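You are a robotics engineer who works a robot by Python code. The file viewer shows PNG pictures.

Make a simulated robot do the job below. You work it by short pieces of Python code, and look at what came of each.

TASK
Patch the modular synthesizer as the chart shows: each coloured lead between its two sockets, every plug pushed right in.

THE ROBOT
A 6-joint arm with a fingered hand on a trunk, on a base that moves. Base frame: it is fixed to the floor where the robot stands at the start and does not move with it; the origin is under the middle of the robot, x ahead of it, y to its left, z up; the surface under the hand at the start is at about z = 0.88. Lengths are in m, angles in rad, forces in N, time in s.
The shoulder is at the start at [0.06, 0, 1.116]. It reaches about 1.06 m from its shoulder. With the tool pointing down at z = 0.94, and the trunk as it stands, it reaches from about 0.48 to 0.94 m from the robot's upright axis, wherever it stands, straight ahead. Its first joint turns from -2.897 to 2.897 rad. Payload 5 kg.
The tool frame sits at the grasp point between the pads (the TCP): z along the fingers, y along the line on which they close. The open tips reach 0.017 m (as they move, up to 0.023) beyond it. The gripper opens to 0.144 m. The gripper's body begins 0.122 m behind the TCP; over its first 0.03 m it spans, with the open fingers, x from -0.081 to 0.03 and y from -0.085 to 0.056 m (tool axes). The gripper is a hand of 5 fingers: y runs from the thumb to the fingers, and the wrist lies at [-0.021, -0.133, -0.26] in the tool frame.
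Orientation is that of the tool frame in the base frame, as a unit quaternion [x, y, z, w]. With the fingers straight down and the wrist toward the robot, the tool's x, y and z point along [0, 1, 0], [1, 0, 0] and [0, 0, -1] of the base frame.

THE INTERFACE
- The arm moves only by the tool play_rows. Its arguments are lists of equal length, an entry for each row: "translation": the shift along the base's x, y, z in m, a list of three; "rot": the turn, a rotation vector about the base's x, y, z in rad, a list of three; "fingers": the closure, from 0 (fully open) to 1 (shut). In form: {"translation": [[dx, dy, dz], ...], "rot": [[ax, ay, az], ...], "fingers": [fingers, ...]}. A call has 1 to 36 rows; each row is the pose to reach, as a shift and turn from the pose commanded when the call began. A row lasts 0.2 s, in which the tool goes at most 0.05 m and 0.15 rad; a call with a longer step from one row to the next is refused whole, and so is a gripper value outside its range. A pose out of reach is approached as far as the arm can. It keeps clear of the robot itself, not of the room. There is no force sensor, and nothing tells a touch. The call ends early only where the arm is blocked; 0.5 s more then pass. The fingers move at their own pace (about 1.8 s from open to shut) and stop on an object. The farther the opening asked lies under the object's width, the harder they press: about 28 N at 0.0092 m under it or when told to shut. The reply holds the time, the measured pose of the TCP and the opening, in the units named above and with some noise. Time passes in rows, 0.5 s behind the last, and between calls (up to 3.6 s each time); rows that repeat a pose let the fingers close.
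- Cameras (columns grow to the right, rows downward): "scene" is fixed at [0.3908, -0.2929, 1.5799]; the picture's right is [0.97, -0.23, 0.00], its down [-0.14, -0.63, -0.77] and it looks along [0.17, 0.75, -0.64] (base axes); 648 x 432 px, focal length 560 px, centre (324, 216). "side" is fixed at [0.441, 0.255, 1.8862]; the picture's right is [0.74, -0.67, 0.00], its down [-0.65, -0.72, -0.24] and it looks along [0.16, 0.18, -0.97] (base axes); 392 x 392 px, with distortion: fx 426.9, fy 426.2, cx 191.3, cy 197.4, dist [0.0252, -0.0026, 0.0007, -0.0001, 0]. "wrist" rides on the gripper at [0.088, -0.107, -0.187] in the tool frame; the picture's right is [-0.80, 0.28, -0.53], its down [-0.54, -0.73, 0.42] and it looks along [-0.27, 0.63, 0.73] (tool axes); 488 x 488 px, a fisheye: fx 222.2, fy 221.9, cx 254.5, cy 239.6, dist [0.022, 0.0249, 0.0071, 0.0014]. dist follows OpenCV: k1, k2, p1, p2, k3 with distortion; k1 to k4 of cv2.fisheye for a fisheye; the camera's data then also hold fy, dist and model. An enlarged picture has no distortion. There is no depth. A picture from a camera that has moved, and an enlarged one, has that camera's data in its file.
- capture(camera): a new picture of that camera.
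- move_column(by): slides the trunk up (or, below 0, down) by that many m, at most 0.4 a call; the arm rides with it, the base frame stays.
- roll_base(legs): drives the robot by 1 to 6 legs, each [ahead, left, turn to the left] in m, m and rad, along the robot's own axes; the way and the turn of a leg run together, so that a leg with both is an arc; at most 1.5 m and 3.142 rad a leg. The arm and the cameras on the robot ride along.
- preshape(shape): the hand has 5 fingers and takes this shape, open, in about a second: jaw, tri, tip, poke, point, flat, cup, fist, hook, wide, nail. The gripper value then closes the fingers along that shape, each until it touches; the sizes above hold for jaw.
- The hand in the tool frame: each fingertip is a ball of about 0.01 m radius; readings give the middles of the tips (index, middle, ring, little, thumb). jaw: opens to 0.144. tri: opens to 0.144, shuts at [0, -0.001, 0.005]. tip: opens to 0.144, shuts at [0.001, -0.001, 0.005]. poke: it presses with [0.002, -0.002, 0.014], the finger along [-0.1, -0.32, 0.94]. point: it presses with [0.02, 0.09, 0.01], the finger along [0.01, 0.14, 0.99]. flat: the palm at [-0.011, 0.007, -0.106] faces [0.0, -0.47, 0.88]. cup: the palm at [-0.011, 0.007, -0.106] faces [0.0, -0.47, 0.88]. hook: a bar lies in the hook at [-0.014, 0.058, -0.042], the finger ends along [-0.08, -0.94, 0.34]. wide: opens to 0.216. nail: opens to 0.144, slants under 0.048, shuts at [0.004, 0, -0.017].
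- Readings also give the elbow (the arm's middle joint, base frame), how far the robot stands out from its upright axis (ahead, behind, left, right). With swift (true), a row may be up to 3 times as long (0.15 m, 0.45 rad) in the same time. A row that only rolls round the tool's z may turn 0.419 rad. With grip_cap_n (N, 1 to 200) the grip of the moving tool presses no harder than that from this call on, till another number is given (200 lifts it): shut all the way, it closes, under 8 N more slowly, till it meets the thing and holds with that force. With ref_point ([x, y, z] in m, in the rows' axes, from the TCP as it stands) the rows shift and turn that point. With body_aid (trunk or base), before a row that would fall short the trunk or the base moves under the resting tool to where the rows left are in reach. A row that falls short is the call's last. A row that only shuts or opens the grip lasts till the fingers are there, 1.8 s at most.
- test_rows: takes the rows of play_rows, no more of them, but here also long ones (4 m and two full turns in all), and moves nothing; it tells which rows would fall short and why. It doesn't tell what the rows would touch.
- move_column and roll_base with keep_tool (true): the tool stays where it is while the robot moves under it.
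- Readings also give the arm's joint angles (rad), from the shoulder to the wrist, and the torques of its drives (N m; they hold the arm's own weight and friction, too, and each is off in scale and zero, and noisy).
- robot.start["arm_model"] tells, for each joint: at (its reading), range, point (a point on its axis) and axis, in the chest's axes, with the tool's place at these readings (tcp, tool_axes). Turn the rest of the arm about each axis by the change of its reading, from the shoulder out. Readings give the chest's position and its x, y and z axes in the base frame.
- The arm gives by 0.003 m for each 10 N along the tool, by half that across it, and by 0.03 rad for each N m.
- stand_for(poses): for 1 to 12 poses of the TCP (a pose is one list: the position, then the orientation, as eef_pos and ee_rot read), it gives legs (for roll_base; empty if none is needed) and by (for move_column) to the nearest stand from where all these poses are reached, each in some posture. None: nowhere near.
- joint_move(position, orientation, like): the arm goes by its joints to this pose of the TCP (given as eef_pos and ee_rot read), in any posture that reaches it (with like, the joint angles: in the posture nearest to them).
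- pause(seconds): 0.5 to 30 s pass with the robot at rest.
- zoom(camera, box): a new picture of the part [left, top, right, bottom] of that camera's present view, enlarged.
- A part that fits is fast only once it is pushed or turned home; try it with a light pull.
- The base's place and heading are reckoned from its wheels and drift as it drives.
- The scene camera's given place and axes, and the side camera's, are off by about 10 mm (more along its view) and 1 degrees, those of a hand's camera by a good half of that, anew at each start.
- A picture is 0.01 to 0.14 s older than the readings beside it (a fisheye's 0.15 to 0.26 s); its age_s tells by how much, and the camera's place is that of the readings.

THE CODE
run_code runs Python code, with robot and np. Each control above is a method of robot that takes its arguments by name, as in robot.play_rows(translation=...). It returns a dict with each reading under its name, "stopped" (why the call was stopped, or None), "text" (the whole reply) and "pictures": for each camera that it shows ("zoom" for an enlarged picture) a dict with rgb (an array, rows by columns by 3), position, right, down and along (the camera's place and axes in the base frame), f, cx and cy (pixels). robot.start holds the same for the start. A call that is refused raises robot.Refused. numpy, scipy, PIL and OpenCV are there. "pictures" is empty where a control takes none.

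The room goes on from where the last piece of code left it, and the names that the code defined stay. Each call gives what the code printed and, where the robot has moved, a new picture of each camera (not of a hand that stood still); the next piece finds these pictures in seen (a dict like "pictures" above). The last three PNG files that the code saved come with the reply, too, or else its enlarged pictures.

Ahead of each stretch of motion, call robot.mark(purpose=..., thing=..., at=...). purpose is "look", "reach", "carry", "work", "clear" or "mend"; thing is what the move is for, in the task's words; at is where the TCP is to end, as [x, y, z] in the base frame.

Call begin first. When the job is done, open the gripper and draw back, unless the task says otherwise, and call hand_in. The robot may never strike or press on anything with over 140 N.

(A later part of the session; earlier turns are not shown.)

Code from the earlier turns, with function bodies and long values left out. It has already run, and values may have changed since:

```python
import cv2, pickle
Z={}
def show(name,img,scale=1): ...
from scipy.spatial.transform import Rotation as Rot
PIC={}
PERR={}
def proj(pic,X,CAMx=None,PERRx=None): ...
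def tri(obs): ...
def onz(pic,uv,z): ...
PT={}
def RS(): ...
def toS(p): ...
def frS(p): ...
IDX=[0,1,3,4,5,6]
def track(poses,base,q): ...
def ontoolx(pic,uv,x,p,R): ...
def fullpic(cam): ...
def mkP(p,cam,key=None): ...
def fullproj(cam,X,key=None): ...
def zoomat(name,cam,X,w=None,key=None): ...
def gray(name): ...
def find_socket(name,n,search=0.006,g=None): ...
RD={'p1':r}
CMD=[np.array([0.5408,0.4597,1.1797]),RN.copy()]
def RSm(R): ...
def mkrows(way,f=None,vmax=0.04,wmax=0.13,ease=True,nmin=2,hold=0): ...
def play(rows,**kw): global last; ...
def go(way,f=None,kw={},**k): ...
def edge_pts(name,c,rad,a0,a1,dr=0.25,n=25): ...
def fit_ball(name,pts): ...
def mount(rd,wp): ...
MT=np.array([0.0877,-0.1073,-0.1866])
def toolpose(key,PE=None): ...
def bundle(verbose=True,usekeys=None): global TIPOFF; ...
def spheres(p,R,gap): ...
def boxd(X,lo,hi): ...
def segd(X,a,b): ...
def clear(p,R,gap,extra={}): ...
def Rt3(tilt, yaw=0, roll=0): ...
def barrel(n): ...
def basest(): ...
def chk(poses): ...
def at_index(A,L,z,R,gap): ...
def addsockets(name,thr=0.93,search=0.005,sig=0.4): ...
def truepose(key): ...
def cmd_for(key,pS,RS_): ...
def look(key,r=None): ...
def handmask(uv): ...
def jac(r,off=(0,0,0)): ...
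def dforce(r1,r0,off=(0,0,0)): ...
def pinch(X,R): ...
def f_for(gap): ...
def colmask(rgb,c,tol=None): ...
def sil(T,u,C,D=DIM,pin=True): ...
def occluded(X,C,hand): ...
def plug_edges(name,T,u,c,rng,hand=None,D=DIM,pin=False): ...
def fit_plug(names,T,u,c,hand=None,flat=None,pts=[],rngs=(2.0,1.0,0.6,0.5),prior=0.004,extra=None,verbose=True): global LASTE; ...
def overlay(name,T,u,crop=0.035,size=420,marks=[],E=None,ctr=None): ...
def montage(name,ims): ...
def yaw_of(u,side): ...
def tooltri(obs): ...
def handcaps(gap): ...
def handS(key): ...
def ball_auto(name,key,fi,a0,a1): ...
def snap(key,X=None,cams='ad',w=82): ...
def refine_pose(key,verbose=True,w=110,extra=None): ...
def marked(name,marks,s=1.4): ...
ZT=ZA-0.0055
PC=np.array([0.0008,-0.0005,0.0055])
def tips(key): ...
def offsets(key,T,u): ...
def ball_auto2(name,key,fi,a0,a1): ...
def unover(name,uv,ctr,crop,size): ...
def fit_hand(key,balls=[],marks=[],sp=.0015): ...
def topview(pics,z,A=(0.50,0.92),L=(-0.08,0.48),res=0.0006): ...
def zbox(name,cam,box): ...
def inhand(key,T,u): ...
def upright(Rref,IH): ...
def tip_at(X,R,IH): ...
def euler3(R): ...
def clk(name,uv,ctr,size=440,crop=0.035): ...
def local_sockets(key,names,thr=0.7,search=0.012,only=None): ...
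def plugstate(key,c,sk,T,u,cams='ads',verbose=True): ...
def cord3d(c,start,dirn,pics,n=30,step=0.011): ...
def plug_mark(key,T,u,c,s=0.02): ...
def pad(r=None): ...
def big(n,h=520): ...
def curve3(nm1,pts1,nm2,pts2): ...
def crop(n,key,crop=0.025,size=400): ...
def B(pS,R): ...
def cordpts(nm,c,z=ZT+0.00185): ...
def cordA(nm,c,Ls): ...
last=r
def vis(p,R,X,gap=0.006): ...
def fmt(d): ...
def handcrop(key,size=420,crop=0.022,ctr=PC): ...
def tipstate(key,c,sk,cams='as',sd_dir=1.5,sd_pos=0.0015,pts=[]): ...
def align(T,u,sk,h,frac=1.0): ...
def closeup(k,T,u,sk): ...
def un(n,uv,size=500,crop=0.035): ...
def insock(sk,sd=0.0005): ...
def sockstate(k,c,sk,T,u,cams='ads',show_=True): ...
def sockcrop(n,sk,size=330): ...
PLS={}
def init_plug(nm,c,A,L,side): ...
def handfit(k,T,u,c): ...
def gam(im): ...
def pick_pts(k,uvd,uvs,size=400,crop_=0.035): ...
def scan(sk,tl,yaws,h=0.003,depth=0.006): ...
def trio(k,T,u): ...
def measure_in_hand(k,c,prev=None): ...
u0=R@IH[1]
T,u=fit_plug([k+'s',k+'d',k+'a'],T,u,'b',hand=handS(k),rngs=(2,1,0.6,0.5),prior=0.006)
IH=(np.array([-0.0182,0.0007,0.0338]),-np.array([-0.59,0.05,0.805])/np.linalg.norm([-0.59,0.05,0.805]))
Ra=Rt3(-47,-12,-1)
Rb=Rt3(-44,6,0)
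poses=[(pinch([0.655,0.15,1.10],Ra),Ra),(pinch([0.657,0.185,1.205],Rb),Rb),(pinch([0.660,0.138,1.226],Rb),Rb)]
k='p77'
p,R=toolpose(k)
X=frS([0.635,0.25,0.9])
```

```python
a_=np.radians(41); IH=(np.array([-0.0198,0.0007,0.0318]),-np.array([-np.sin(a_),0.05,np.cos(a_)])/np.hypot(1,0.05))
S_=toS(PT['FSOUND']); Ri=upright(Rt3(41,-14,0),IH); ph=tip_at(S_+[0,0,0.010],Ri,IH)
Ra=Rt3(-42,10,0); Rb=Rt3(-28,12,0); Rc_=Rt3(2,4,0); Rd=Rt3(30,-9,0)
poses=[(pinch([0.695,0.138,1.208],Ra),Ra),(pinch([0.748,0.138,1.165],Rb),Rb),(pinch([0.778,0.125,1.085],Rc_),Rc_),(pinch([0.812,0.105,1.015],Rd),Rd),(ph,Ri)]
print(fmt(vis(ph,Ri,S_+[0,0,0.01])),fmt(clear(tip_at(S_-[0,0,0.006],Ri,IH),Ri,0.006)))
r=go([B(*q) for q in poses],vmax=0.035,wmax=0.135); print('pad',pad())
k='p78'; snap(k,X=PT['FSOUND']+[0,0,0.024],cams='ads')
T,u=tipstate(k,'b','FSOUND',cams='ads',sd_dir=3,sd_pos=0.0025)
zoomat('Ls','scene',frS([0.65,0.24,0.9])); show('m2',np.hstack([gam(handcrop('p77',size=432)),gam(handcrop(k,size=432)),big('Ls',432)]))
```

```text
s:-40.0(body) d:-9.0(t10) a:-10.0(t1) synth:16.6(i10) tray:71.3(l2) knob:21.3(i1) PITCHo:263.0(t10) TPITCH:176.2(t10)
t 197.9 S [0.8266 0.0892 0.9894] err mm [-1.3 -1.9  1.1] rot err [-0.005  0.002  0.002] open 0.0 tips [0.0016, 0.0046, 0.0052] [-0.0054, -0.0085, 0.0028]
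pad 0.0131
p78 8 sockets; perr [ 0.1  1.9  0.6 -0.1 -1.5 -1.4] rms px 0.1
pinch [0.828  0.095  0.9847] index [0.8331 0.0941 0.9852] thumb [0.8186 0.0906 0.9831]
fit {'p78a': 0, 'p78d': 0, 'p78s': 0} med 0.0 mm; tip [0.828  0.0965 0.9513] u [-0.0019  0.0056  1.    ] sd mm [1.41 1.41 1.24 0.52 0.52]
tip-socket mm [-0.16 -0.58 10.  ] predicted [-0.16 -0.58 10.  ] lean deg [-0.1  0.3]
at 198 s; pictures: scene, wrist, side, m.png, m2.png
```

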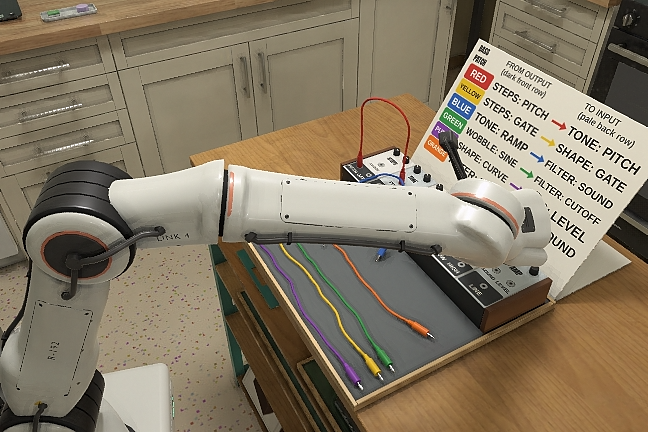

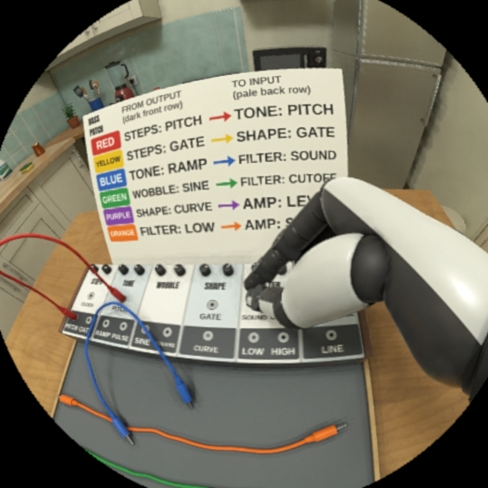

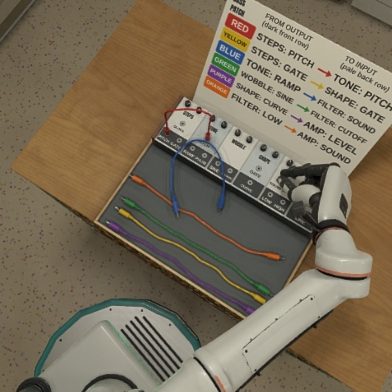

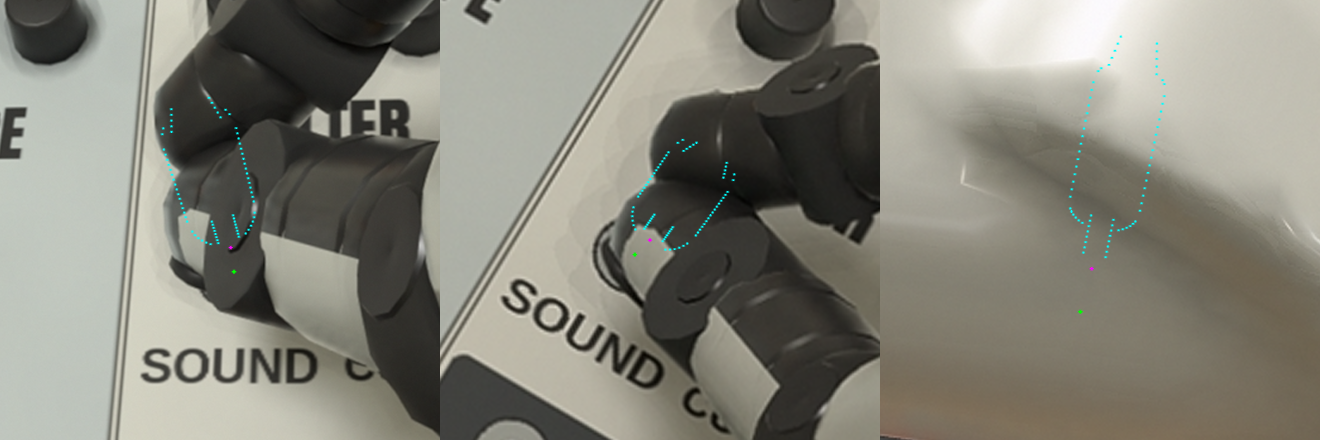

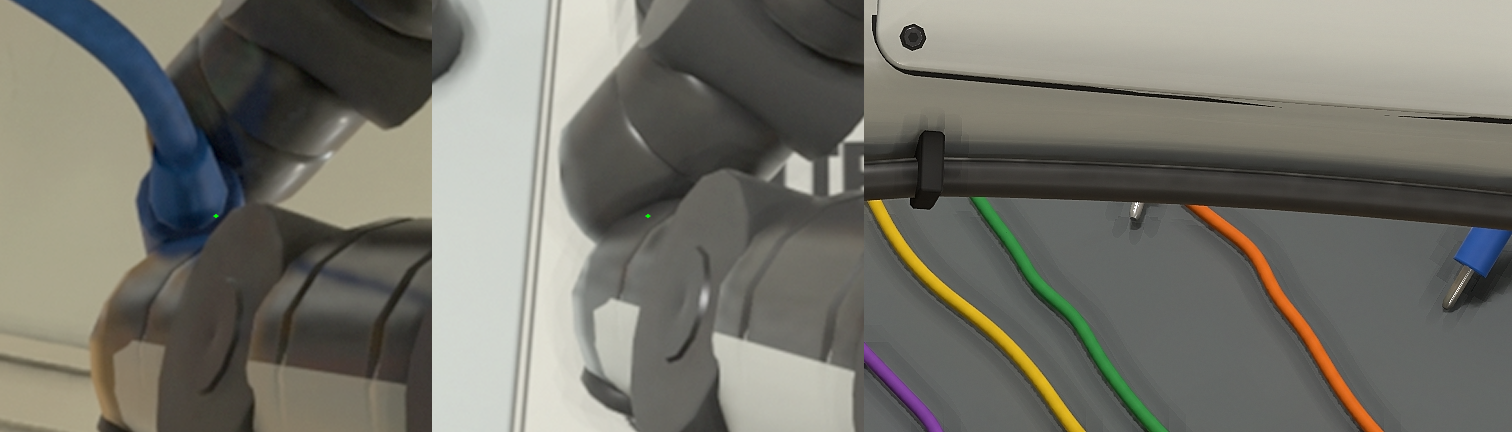

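```python
def hc(q,size=260):
    im=gam(handcrop(q,size=size,crop=0.02)); cv2.putText(im,'%s t=%.1f'%(q,RD[q]['clock']),(4,16),0,0.55,(255,255,0),1); return im
show('m1',np.hstack([hc(q) for q in ('p56','p57','p58','p59','p60')]))
show('m2',np.hstack([hc(q) for q in ('p29','p30','p31','p32','p33')]))
show('m3',np.hstack([hc(q) for q in ('p72','p73','p75','p76','p77')]))
```

```text
at 198 s; pictures: m1.png, m2.png, m3.png
```

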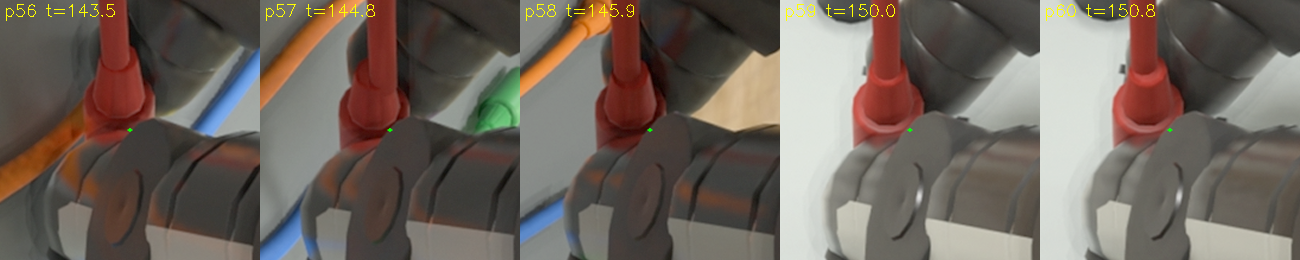

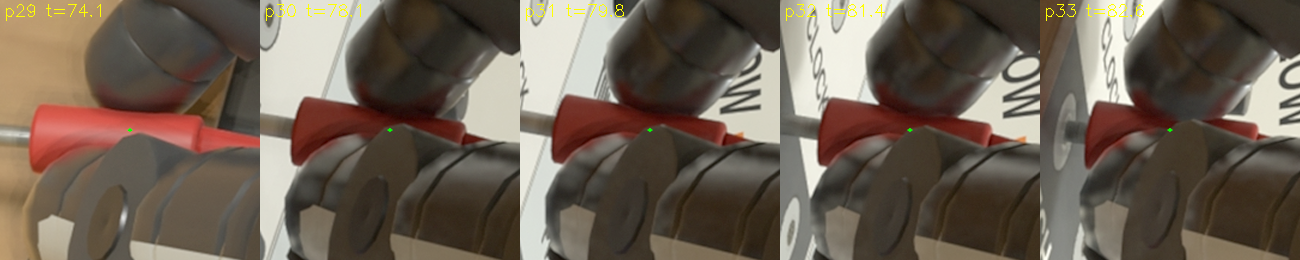

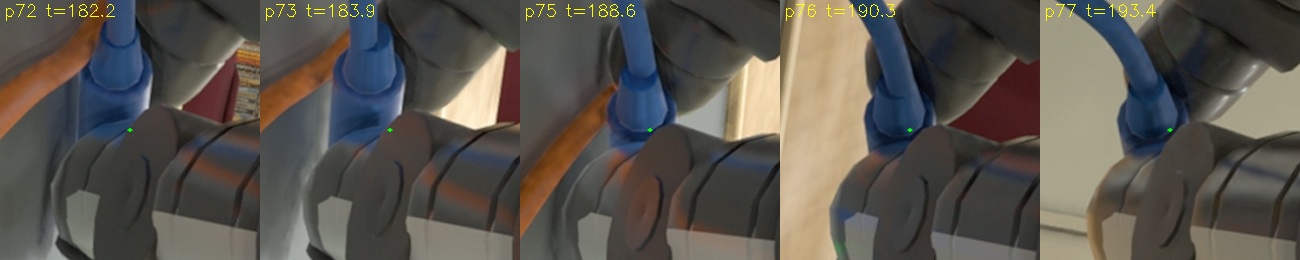

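```python
k='p78'
X=frS([0.70,0.22,0.9]); zoomat('zd','side',frS([0.73,0.23,0.91]),w=100)
zoomat('Bd1','side',frS([0.655,0.235,0.9]),w=66); zoomat('Bd2','side',frS([0.725,0.18,0.9]),w=66)
zoomat('Ba1','wrist',frS([0.655,0.235,0.9]),w=82,key=k); zoomat('Ba2','wrist',frS([0.725,0.18,0.9]),w=82,key=k)
p_=robot.zoom(camera='wrist',box=[40,270,240,470])['pictures']['zoom']; Z['zw']=p_; PIC['zw']=mkP(p_,'wrist',k)
show('m1',np.hstack([big('zd',600),big('zw',600)])); show('m2',np.hstack([big(n,360) for n in ('Bd1','Ba1','Bd2','Ba2')]))
```

```text
at 198 s; pictures: m1.png, m2.png
```

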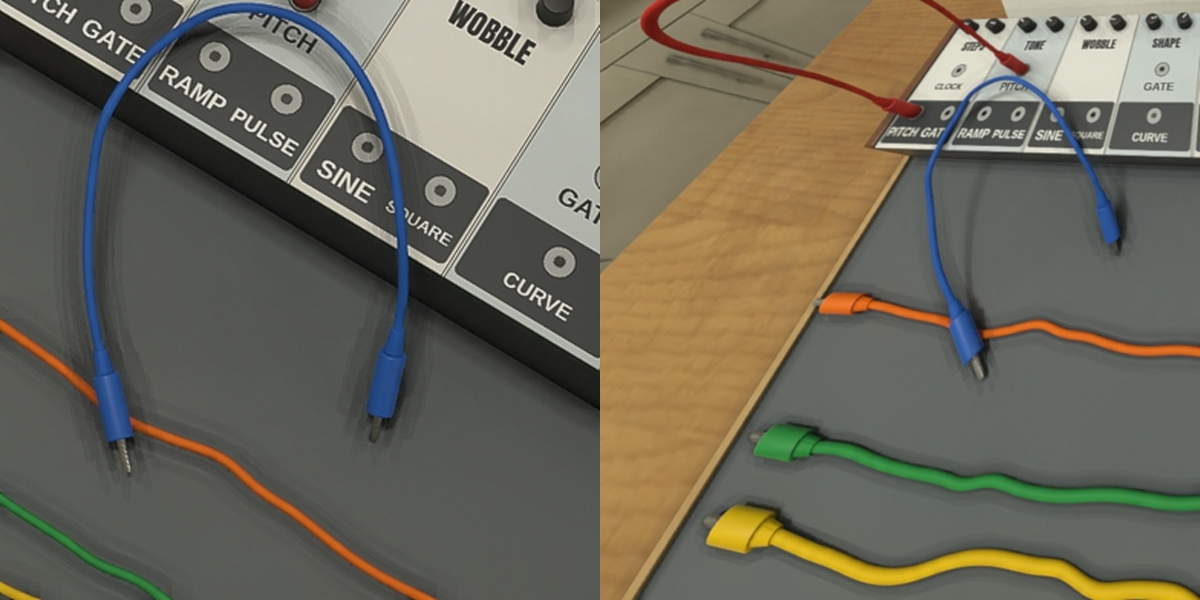

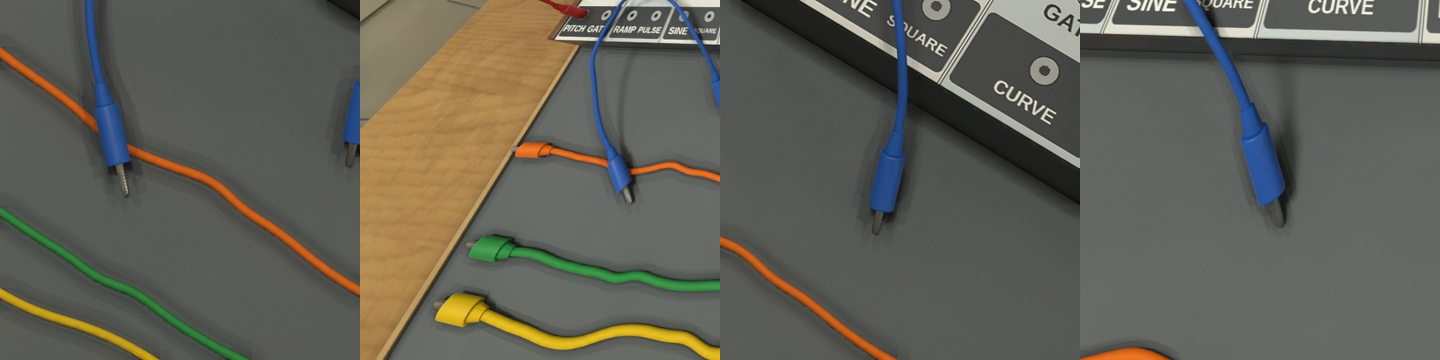

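```python
def two(nd,na,td,ed,ta,ea,c='b',h=360):
    fd=Z[nd]['rgb'].shape[0]/h; fa=Z[na]['rgb'].shape[0]/h
    T0_=tri([(nd,np.array(td)*fd),(na,np.array(ta)*fa)]); e_=tri([(nd,np.array(ed)*fd),(na,np.array(ea)*fa)]); print('init',toS(T0_),toS(e_))
    T,u=fit_plug([nd,na],T0_,e_-T0_,c,rngs=(3,2,1,0.6,0.5)); print('yawR',yaw_of(u,'R'),'pitch',np.degrees(np.arcsin(u[2])),[toS(T+u*s_) for s_ in (0.013,0.03,0.049)]); return T,u
PLS['b1']=two('Bd1','Ba1',(126,193),(101,86),(632-360,201),(611-360,151))
PLS['b2']=two('Bd2','Ba2',(876-720,232),(897-720,131),(1281-1080,223),(1246-1080,104))
montage('m',[overlay(n,*PLS[q],size=330) for q,n in (('b1','Bd1'),('b1','Ba1'),('b2','Bd2'),('b2','Ba2'))])
print(cordA('Bd1','o',[0.2,0.21,0.22,0.23,0.24,0.25,0.26,0.27]))
```

```text
init [0.6387 0.2524 0.8924] [0.6704 0.2852 0.9055]
fit {'Bd1': 58, 'Ba1': 58} med 0.18 mm; tip [0.6386 0.2522 0.8942] u [0.6703 0.7001 0.2459] sd mm [0.04 0.05 0.09 0.07 0.13]
yawR -43.755549019996764 pitch 14.23724482719895 [array([0.6473, 0.2613, 0.8974]), array([0.6587, 0.2732, 0.9015]), array([0.6715, 0.2865, 0.9062])]
init [0.7014 0.1772 0.8919] [0.7383 0.1913 0.9208]
fit {'Bd2': 58, 'Ba2': 58} med 0.1 mm; tip [0.701  0.1774 0.8913] u [0.7401 0.2624 0.6192] sd mm [0.03 0.04 0.14 0.11 0.08]
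yawR -70.47690910609748 pitch 38.2608376404567 [array([0.7107, 0.1809, 0.8994]), array([0.7232, 0.1853, 0.9099]), array([0.7373, 0.1903, 0.9217])]
[(0.2, 0.6599), (0.21, 0.6608), (0.22, 0.6625), (0.23, 0.662), (0.24, 0.6595), (0.25, 0.6577), (0.26, 0.6559), (0.27, None)]
at 198 s; pictures: m.png
```

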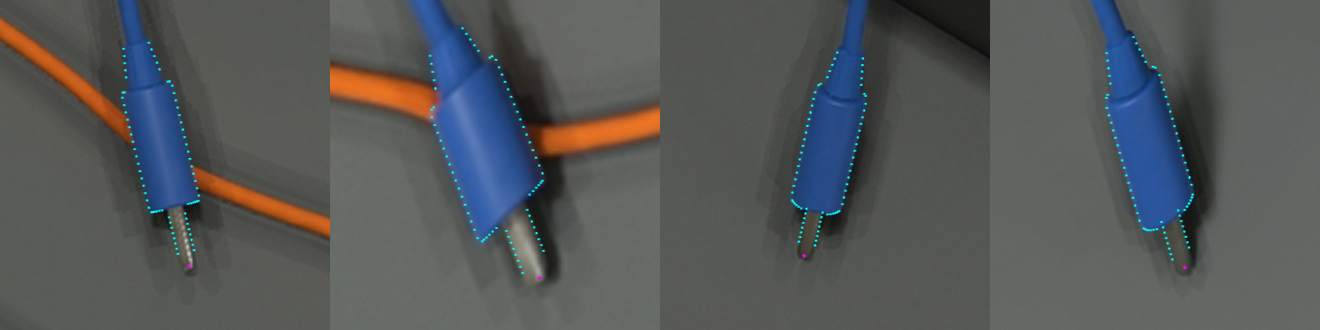

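```python
T,u=PLS['b2']; G=toS(T+u*0.031); yw=yaw_of(u,'L'); print(G,yw)
for tl in (-5,0,5,10):
    Rg=Rt3(tl,yw,0); pe=pinch(G,Rg); print(tl,fmt(clear(pe,Rg,0.018)),pe+Rg@MT)
Rg=Rt3(4,yw,0); R1_=Rt3(28,15,0); R2_=Rt3(10,70,0)
poses=[(pinch([0.80,0.105,1.01],R1_),R1_),(pinch([0.735,0.16,1.0],R2_),R2_),(pinch(G+[-0.004,0,0.05],Rg),Rg),(pinch(G+[-0.002,0,0.02],Rg),Rg),(pinch(G,Rg),Rg)]
chk(poses)
IH_=(Rg.T@(toS(T)-pinch(G,Rg)),Rg.T@toS(u)); print(IH_)
IH=IH_; S_=toS(PT['FSOUND'])
for y_ in (20,40,60,80,100):
    Ri=upright(Rt3(-48,y_,0),IH); ph=tip_at(S_+[0,0,0.003],Ri,IH); pe=tip_at(S_-[0,0,0.013],Ri,IH)
    print(y_,fmt(vis(ph,Ri,S_+[0,0,0.004])),'|',fmt(clear(pe,Ri,0.016))); chk([poses[2],(ph,Ri)])
```

```text
[0.724  0.1856 0.9105] 109.52309089390252
-5 synth:12.0(t1) tray:25.0(i20) knob:89.9(l2) PITCHo:130.8(l2) TPITCH:68.4(l2) [0.6623 0.0504 1.0943]
0 synth:9.6(t2) tray:25.2(i20) knob:82.7(l2) PITCHo:127.8(l3) TPITCH:62.7(l2) [0.6778 0.0559 1.1026]
5 synth:6.7(t2) tray:25.2(i20) knob:75.7(l20) PITCHo:124.7(l3) TPITCH:57.5(l3) [0.6939 0.0616 1.1095]
10 synth:3.9(t2) tray:25.1(i20) knob:69.1(l20) PITCHo:121.4(l3) TPITCH:51.7(l3) [0.7105 0.0675 1.1148]
[0.801 0.102 1.014] [ 0.12  0.44  1.13  0.29  1.57 -1.05] err 0.0 sv 0.085
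[0.737 0.16  1.005] [-0.03  0.52  0.96 -0.06  2.13 -2.05] err 0.0 sv 0.071
[0.721 0.186 0.966] [-0.15  0.65  0.84 -0.47  2.59 -2.92] err 0.0 sv 0.045
[0.723 0.186 0.936] [-0.15  0.64  0.93 -0.37  2.45 -2.86] err 0.0 sv 0.046
[0.725 0.186 0.916] [-0.15  0.64  0.97 -0.33  2.37 -2.83] err 0.0 sv 0.058
(array([ 0.0237, -0.0005,  0.0263]), array([-0.7401, -0.    , -0.6725]))
20 s:5.0(t10) d:-6.0(t1) a:18.0(t10) | synth:7.1(t10) tray:67.8(i20) knob:14.1(i1) PITCHo:163.4(cam0) TPITCH:94.1(i3)
[0.721 0.186 0.966] [-0.15  0.65  0.84 -0.47  2.59 -2.92] err 0.0001 sv 0.045
[0.827 0.101 0.98 ] [-0.41  0.12  1.71 -1.11  0.69 -0.08] err 0.0001 sv 0.066
40 s:3.0(t10) d:-2.0(t1) a:18.0(t10) | synth:7.1(t10) tray:67.8(i20) knob:18.3(i1) PITCHo:180.1(i3) TPITCH:100.2(i3)
[0.721 0.186 0.966] [-0.15  0.65  0.84 -0.47  2.59 -2.92] err 0.0001 sv 0.045
[0.826 0.1   0.98 ] [-0.26  0.02  1.83 -0.28  0.34 -0.94] err 0.0001 sv 0.037
60 s:3.0(t1) d:-2.0(r10) a:18.0(t10) | synth:7.1(t10) tray:67.8(i20) knob:25.4(i10) PITCHo:194.0(i3) TPITCH:117.9(i3)
[0.721 0.186 0.966] [-0.15  0.65  0.84 -0.47  2.59 -2.92] err 0.0001 sv 0.045
[0.825 0.099 0.98 ] [-0.09  0.03  1.82  0.72  0.59 -2.28] err 0.0 sv 0.061
80 s:1.0(t2) d:-15.0(palm) a:18.0(t10) | synth:7.1(t10) tray:67.8(i20) knob:31.2(i10) PITCHo:211.8(i2) TPITCH:130.8(i2)
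[0.721 0.186 0.966] [-0.15  0.65  0.84 -0.47  2.59 -2.92] err 0.0001 sv 0.045
[0.825 0.098 0.98 ] [ 0.05  0.14  1.69  0.76  1.06 -2.81] err 0.0 sv 0.059
100 s:-36.0(body) d:-28.0(body) a:18.0(t10) | synth:7.1(t10) tray:67.8(i20) knob:28.4(t10) PITCHo:224.2(m2) TPITCH:143.4(m2)
[0.721 0.186 0.966] [-0.15  0.65  0.84 -0.47  2.59 -2.92] err 0.0001 sv 0.045
[0.825 0.097 0.98 ] [ 0.13  0.33  1.45  0.58  1.55 -3.  ] err 0.0493 sv 0.056
at 198 s; pictures: none, as the robot has not moved
```

```python
uS=toS(u)
for ph_ in (-40,-25,-12):
  for tl in (-8,0):
    Rg=Rot.from_rotvec(uS*np.radians(ph_)).as_matrix()@Rt3(tl,yw,0); pe=pinch(G,Rg)
    q=track([poses[0],(pinch([0.735,0.16,1.0],Rt3(5,55,0)),Rt3(5,55,0)),(pe+[0,0,0.04],Rg),(pe,Rg)],basest(),np.array(last['joint angles']))
    print(ph_,tl,np.round(euler3(Rg),1),fmt({a:b for a,b in clear(pe,Rg,0.018).items() if b[0]<40}),np.round(q[-2][0][IDX],2),np.round(q[-1][0][IDX],2),round(q[-1][2],3),fmt(vis(pe,Rg,G,0.018)))
```

```text
-40 -8 [-15.6  82.1  30.3] synth:-4.6(r2) tray:4.9(i20) [-0.37  0.21  1.43 -0.36  1.5  -1.93] [-0.37  0.21  1.52 -0.31  1.38 -1.9 ] 0.101 s:-4.0(t1) d:-14.0(t2) a:6.0(t1)
-40 0 [-7.6 82.1 30.3] synth:-9.8(r2) tray:5.5(i20) TPITCH:38.2(palm0) [-0.36  0.32  1.27 -0.43  1.71 -1.94] [-0.36  0.31  1.37 -0.37  1.58 -1.9 ] 0.091 s:-3.0(t1) d:-8.0(t2) a:6.0(t1)
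-25 -8 [-10.8  93.4  19.4] synth:7.9(r2) tray:12.4(i20) [-0.25  0.26  1.35 -0.18  1.68 -2.28] [-0.25  0.26  1.45 -0.13  1.56 -2.27] 0.097 s:0.0(t1) d:-19.0(t3) a:6.0(t1)
-25 0 [-2.8 93.4 19.4] synth:-0.0(r2) tray:12.9(i20) [-0.26  0.38  1.19 -0.3   1.89 -2.27] [-0.26  0.38  1.29 -0.23  1.76 -2.24] 0.086 s:1.0(t1) d:-2.0(t3) a:6.0(t1)
-12 -8 [ -8.6 102.    9.4] synth:17.6(r2) tray:19.0(i20) [-0.17  0.35  1.25 -0.12  1.91 -2.57] [-0.17  0.35  1.35 -0.06  1.79 -2.56] 0.091 s:4.0(t1) d:-9.0(body) a:6.0(t1)
-12 0 [ -0.6 102.    9.4] synth:9.2(r2) tray:19.4(i20) [-0.19  0.47  1.08 -0.26  2.12 -2.56] [-0.19  0.47  1.19 -0.19  1.99 -2.53] 0.077 s:5.0(t1) d:9.0(t10) a:6.0(t1)
at 198 s; pictures: none, as the robot has not moved
```

```python
Rg=Rot.from_rotvec(uS*np.radians(-12)).as_matrix()@Rt3(-6,yw,0); zt_=Rg[:,2]
R1_=Rt3(30,10,0); R2_=Rt3(6,65,4)
poses=[(pinch([0.808,0.105,1.005],R1_),R1_),(pinch([0.735,0.165,0.995],R2_),R2_),(pinch(G-zt_*0.05,Rg),Rg),(pinch(G-zt_*0.024,Rg),Rg)]
robot.mark(purpose='mend',thing='blue lead, first plug',at=frS(pinch(G,Rg)).tolist())
r=go([B(*q) for q in poses],f=f_for(0.021),vmax=0.03,wmax=0.135)
k='p79'; snap(k,X=frS(G),cams='ads')
T,u=fit_plug([k+'s',k+'d',k+'a'],T,u,'b',hand=handS(k),rngs=(3,2,1,0.6,0.5),prior=0.002); offsets(k,T,u); trio(k,T,u)
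```

```text
t 202.7 S [0.7192 0.1891 0.9388] err mm [-1.1 -1.2 -0.6] rot err [ 0.001 -0.003 -0.   ] open 0.021 tips [0.0002, 0.0201, 0.0053] [-0.0006, -0.0216, 0.0036]
p79 5 sockets; perr [-0.4  0.9 -1.1  2.4  0.5 -0.4] rms px 0.05
pinch [0.7203 0.1893 0.9337] index [0.7166 0.2094 0.9307] thumb [0.7257 0.1695 0.9391]
fit {'p79s': 44, 'p79d': 21, 'p79a': 46} med 0.07 mm; tip [0.7012 0.1776 0.8918] u [0.735  0.2496 0.6305] sd mm [0.04 0.06 0.1  0.22 0.17]
s [0.0434 0.0453] offs [-0.0161  0.0209  0.0105] [-0.0085 -0.0195  0.0176] wedge 41.9 pin in tool [ 0.0269 -0.0013  0.0452] [0.8413 0.0092 0.5405]
at 203 s; pictures: scene, wrist, side, m.png
```

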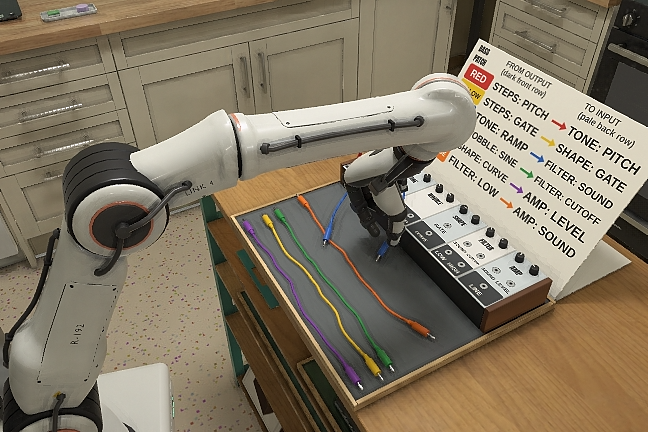

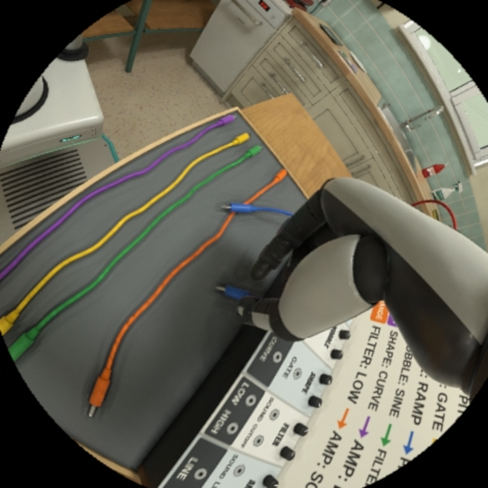

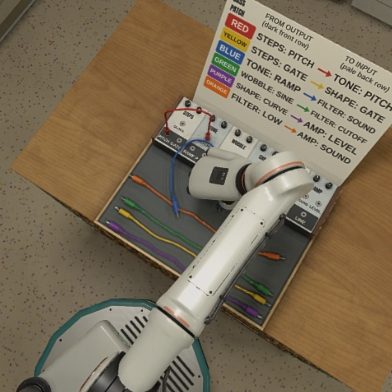

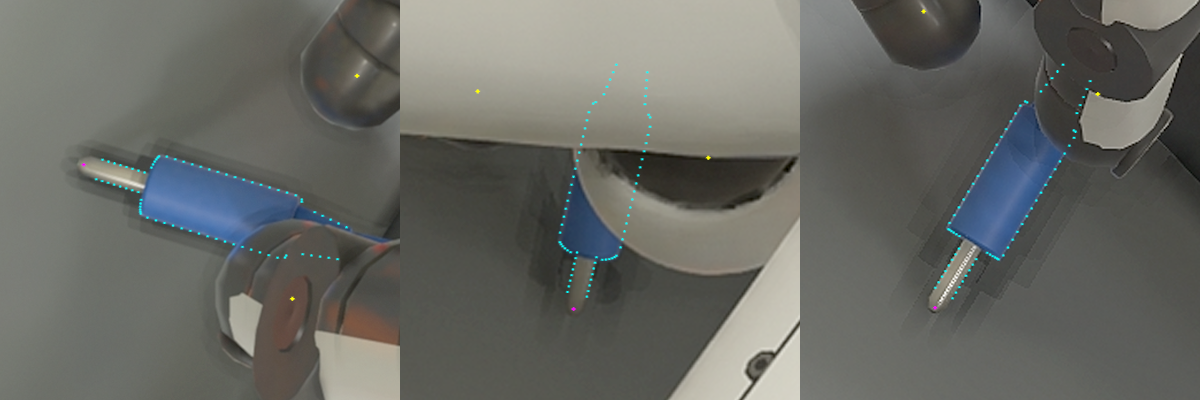

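```python
G=toS(T+u*0.031)
r=go([cmd_for(k,pinch(G,Rg),Rg)],f=f_for(0.017),vmax=0.008)
k='p80'; snap(k,X=frS(G),cams='ads')
T,u=fit_plug([k+'s',k+'a'],T,u,'b',hand=handS(k),rngs=(2,1,0.6,0.5),prior=0.002); offsets(k,T,u)
def eqerr(k,T,u):
    """offset of the plug's axis from the line between the fingertips, in tool axes"""
    p,R=toolpose(k); a,b=tips(k); m=(a*10.8+b*9.3)/20.1; m=(a+b)/2; v=T+u*((m-T)@u)-m; y=(a-b)/np.linalg.norm(a-b); n=np.cross(y,u); n/=np.linalg.norm(n); n*=np.sign(n@R[:,2])
    print('s %.4f outward %.1f mm, toward index %.1f mm, skew %.1f'%((m-T)@u,v@n*1000,v@y*1000,np.degrees(np.arcsin(y@u)))); return v,n,y
v,n_,y_=eqerr(k,T,u); trio(k,T,u)
```

```text
t 204.1 S [0.7225 0.1854 0.9165] err mm [-1.5 -0.8 -0.5] rot err [-0.001  0.002  0.   ] open 0.014 tips [0.0014, 0.0181, 0.0061] [0.0, -0.0208, 0.0043]
p80 5 sockets; perr [-0.3  0.4 -0.1  2.4 -1.1 -1.1] rms px 0.05
pinch [0.7232 0.1838 0.9117] index [0.7189 0.2015 0.908 ] thumb [0.728  0.1645 0.9163]
fit {'p80s': 43, 'p80a': 50} med 0.07 mm; tip [0.7024 0.1764 0.8907] u [0.7142 0.2725 0.6447] sd mm [0.06 0.14 0.21 0.34 0.21]
s [0.0293 0.0311] offs [-0.0041  0.017  -0.0026] [ 0.0037 -0.0205  0.0046] wedge 2.5 pin in tool [0.0249 0.0002 0.0241] [ 0.8238 -0.009   0.5668]
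s 0.0302 outward 0.8 mm, toward index 1.8 mm, skew -2.7
at 204 s; pictures: scene, wrist, side, m.png
```

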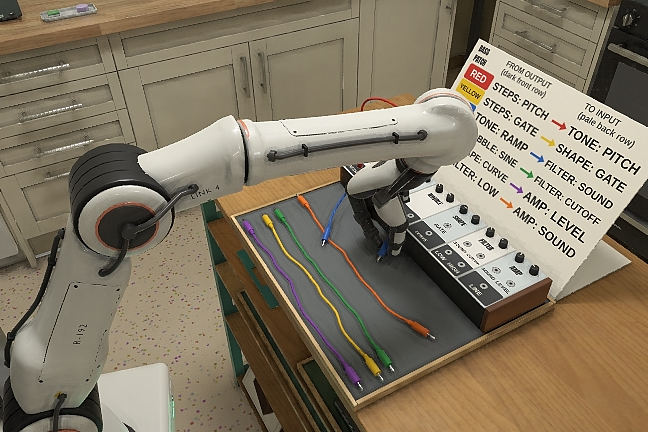

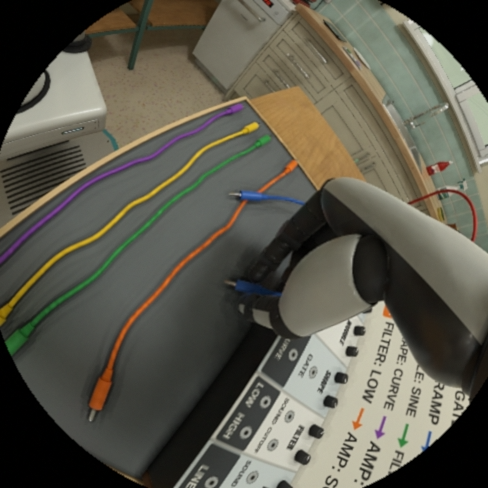

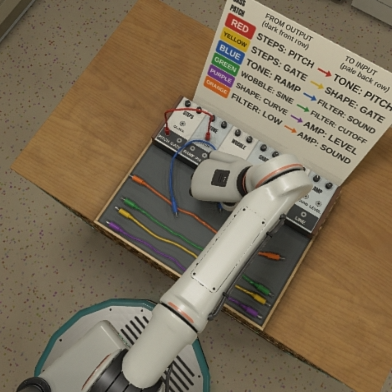

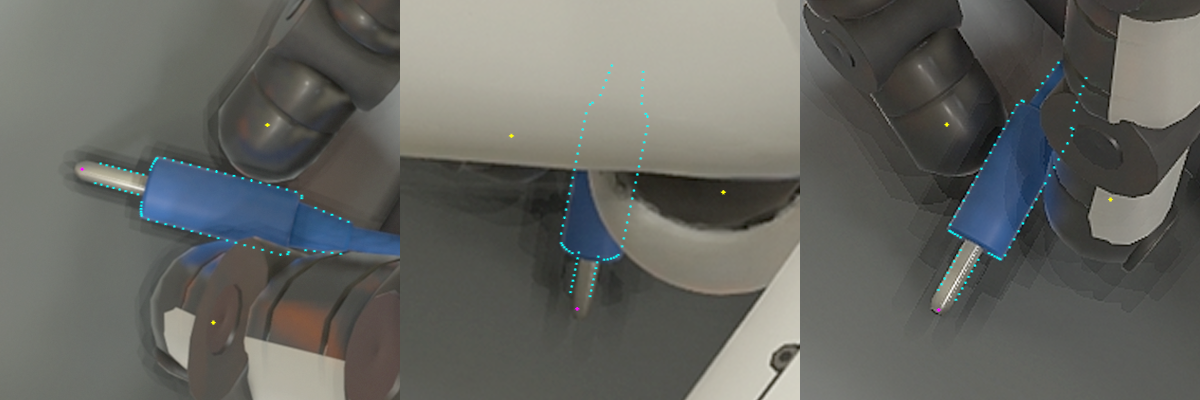

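```python
Tp=frS([0.7012,0.1776,0.8918]); up=frS([0.735,0.2496,0.6305]); v2,_,_=eqerr(k,Tp,up)
d_=n_*((v@n_+2*v2@n_)/3+0.0003)+y_*0.001
p,R=toolpose(k); IH=(R.T@(Tp-p-d_),R.T@up); print(IH)
r=go([(CMD[0]+d_,CMD[1])],f=1.0,nmin=3,kw=dict(grip_cap_n=6)); print('pad',pad())
robot.mark(purpose='carry',thing='blue lead, first plug',at=(PT['FSOUND']+[0,0,0.03]).tolist())
S_=toS(PT['FSOUND']); Ri=upright(Rt3(-56,64,0),IH); ph=tip_at(S_+[0.001,0.001,0.007],Ri,IH)
Ra=Rt3(-20,92,6); Rb=Rt3(-48,72,2)
poses=[(pinch([0.722,0.18,0.955],Rg),Rg),(pinch([0.745,0.16,0.995],Ra),Ra),(pinch([0.812,0.11,0.995],Rb),Rb),(ph,Ri)]
r=go([B(*q) for q in poses],vmax=0.035,wmax=0.135); print('pad',pad())
k='p81'; snap(k,X=PT['FSOUND']+[0,0,0.02],cams='ads')
T,u=tipstate(k,'b','FSOUND',cams='ads',sd_dir=4,sd_pos=0.003); eqerr(k,T,u)
```

```text
s 0.0300 outward -0.1 mm, toward index 2.2 mm, skew -4.0
(array([0.0259, 0.0004, 0.0222]), array([-0.8372, -0.015 , -0.5467]))
t 205.6 S [0.7236 0.186  0.916 ] err mm [-0.5 -1.2 -0.4] rot err [-0.001 -0.002  0.001] open 0.0062 tips [0.0013, 0.0121, 0.0061] [0.0004, -0.0152, 0.0046]
pad 0.0273
t 208.2 S [0.8238 0.0965 0.9819] err mm [-1.4 -3.7 -0.3] rot err [-0.     0.006 -0.001] open 0.0055 tips [0.0013, 0.0121, 0.0061] [0.0004, -0.0152, 0.0046]
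pad 0.0273
no sockets
pinch [0.8269 0.0954 0.9802] index [0.8326 0.1067 0.9792] thumb [0.82   0.0825 0.9813]
fit {'p81a': 39, 'p81d': 0, 'p81s': 17} med 0.1 mm; tip [0.8252 0.0937 0.9501] u [0.0398 0.0597 0.9974] sd mm [0.35 0.12 0.08 0.26 0.31]
tip-socket mm [-2.92 -3.43  8.8 ] predicted [-0.95 -1.38  8.69] lean deg [2.3 3.4]
s 0.0297 outward -1.3 mm, toward index 0.8 mm, skew -0.1
at 208 s; pictures: scene, wrist, side, m.png
```

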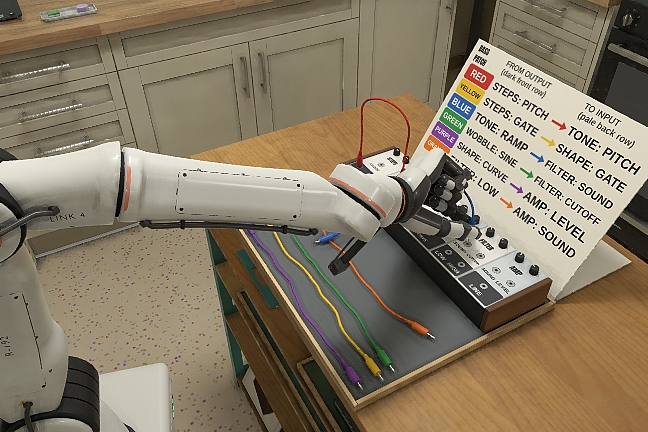

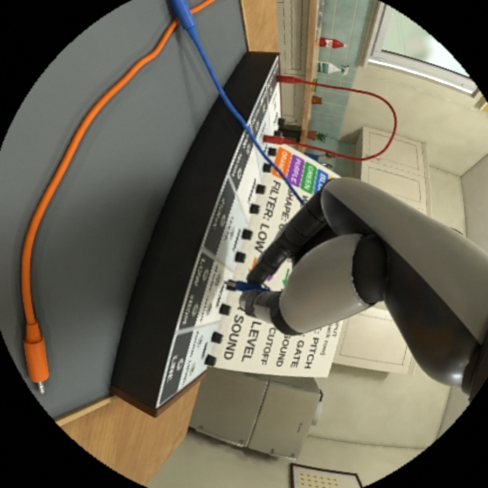

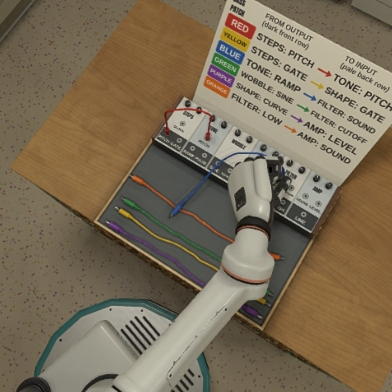

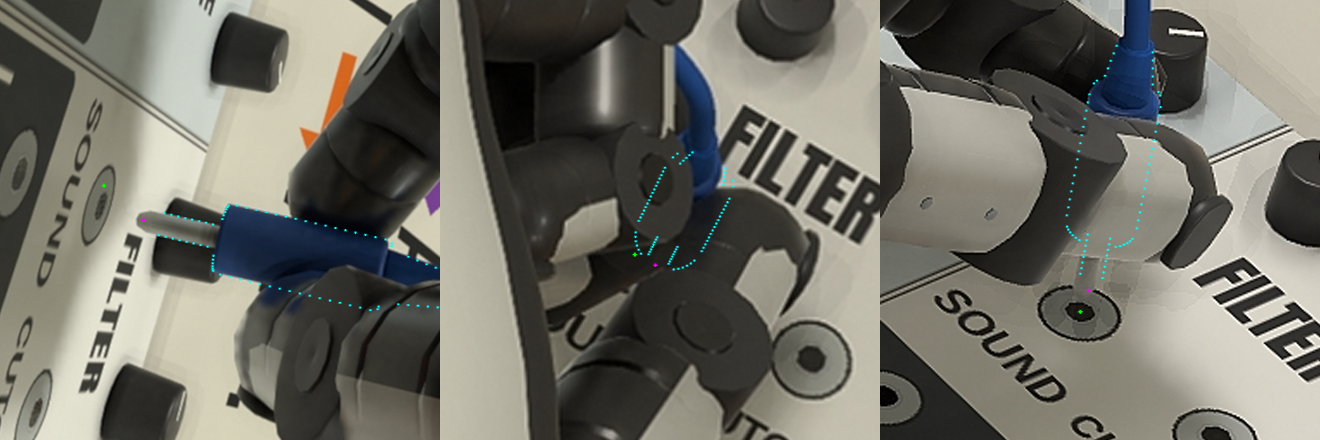

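```python
def wide(k,X,w=130): zoomat(k+'w','wrist',X,w=w,key=k); return k+'w'
PERR[k]=np.r_[frS([-0.001,0.003,0]),0,0,0]
local_sockets(k,[k+'a',wide(k,PT['FSOUND']+frS([-0.015,0,0]))])
T,u=tipstate(k,'b','FSOUND',cams='ads',sd_dir=4,sd_pos=0.004); eqerr(k,T,u)
def closeup2(k,T,u,sk): montage('m',[gam(overlay(k+q,T,u,ctr=PT[sk]+[0,0,0.016],crop=0.026,size=440,marks=[(PT[sk],(0,255,0))])) for q in 'ads'])
closeup2(k,T,u,'FSOUND')
```

```text
FSOUND 0.79; CUTOFF 0.71; LOW 0.89; SGATE 0.83; CURVE 0.85; HIGH 0.88; ASOUND 0.79; p81 hand perr [ 0.9  0.4  0.7 13.5  9.6  8.4] res []
fit {'p81a': 40, 'p81d': 0, 'p81s': 15} med 0.08 mm; tip [0.8283 0.0967 0.9492] u [0.0278 0.0477 0.9985] sd mm [0.26 0.1  0.07 0.21 0.25]
tip-socket mm [ 0.15 -0.41  7.92] predicted [-0.36  1.75  8.21] lean deg [1.6 2.7]
s 0.0300 outward 0.4 mm, toward index 1.7 mm, skew -0.4
at 208 s; pictures: m.png
```

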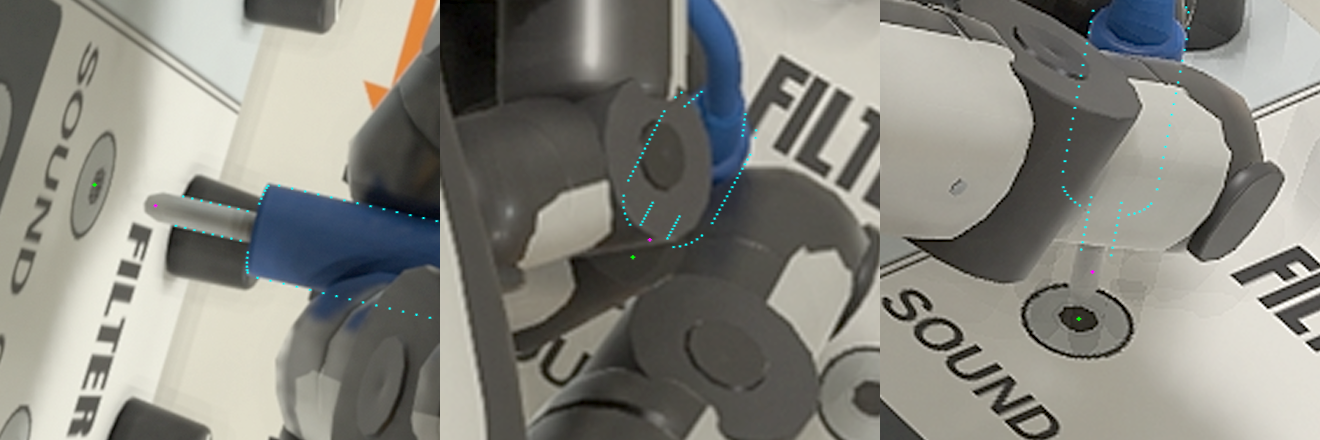

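```python
def stretch(im):
    im=im.astype(float); lo,hi=np.percentile(im,[8,92]); return np.clip((im-lo)/(hi-lo)*255,0,255).astype(np.uint8)
def tipcrops(k,sk,T,cams='as',cr=0.009,size=400):
    c=PT[sk]+[0,0,0.004]; montage('m',[stretch(overlay(k+q,None,None,ctr=c,crop=cr,size=size,marks=[(PT[sk],(0,255,0)),(T,(255,0,255))])) for q in cams])
def tippt(n,sk,uv,cr=0.009,size=400): return unover(n,np.array(uv,float),PT[sk]+[0,0,0.004],cr,size)
tipcrops(k,'FSOUND',T)
```

```text
at 208 s; pictures: m.png
```

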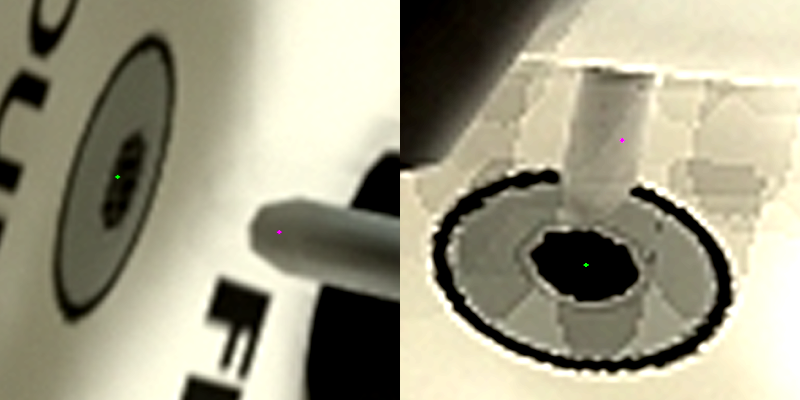

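```python
pa=tippt(k+'a','FSOUND',(292,233)); ps_=tippt(k+'s','FSOUND',(601-400,181))
Xh=tri([(k+'a',pa),(k+'s',ps_)]); print(toS(Xh-PT['FSOUND'])*1000,proj(k+'a',Xh)-pa,proj(k+'s',Xh)-ps_)
T,u=tipstate(k,'b','FSOUND',cams='as',sd_dir=5,sd_pos=0.005,pts=[(k+'a',pa,0.0008),(k+'s',ps_,0.0008)]*4); eqerr(k,T,u); closeup2(k,T,u,'FSOUND')
```

```text
[-2.0033 -1.0769  8.3256] [-4.9173  2.7981] [-0.8541 -3.6273]
fit {'p81a': 40, 'p81s': 15} med 0.08 mm; tip [0.8269 0.0967 0.9493] u [0.0658 0.0462 0.9968] sd mm [0.1  0.06 0.04 0.06 0.09]
tip-socket mm [-1.24 -0.39  8.03] predicted [-0.36  1.75  8.21] lean deg [3.8 2.6]
s 0.0299 outward 0.2 mm, toward index 1.5 mm, skew 0.5
at 208 s; pictures: m.png
```

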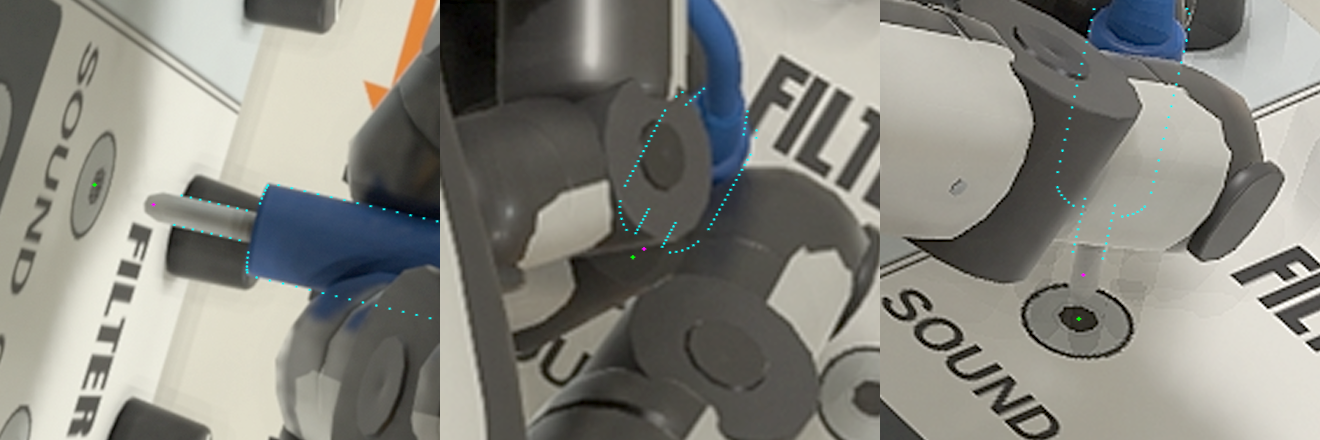

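```python
T=PT['FSOUND']+frS([-0.0016,-0.0007,0.0077]); u=frS([0.044,0.04,1.0]); u/=np.linalg.norm(u); IH=inhand(k,T,u)
r=go([align(T,u,'FSOUND',0.0025)],nmin=2); pe_=PERR[k].copy()
k='p82'; PERR[k]=pe_*0.5; look(k); X=PT['FSOUND']+[0,0,0.016]
zoomat(k+'a','wrist',X,w=82,key=k); zoomat(k+'d','side',X,w=66); zoomat(k+'s','scene',X)
local_sockets(k,[k+'a',wide(k,PT['FSOUND']+frS([-0.015,0,0]))])
T,u=tipstate(k,'b','FSOUND',cams='as',sd_dir=2,sd_pos=0.002); eqerr(k,T,u); tipcrops(k,'FSOUND',T)
```

```text
t 209.1 S [0.8241 0.0969 0.9776] err mm [-1.3 -2.6  0.6] rot err [-0.004  0.001 -0.003] open 0.0055 tips [0.0013, 0.0121, 0.0061] [0.0004, -0.0152, 0.0046]
FSOUND 0.77; CUTOFF 0.68; LOW 0.79; HIGH 0.79; SGATE 0.81; CURVE 0.69; CUTOFF 0.67; ASOUND 0.76; p82 hand perr [ 2.3  1.  -0.1  7.7 -1.6 -0.5] res []
fit {'p82a': 40, 'p82s': 20} med 0.08 mm; tip [0.828  0.096  0.9431] u [0.0066 0.0231 0.9997] sd mm [0.2  0.08 0.06 0.15 0.2 ]
tip-socket mm [-0.21 -1.11  1.77] predicted [ 1.06 -1.3   1.17] lean deg [0.4 1.3]
s 0.0297 outward -1.4 mm, toward index 0.7 mm, skew 0.6
at 209 s; pictures: scene, wrist, side, m.png
```

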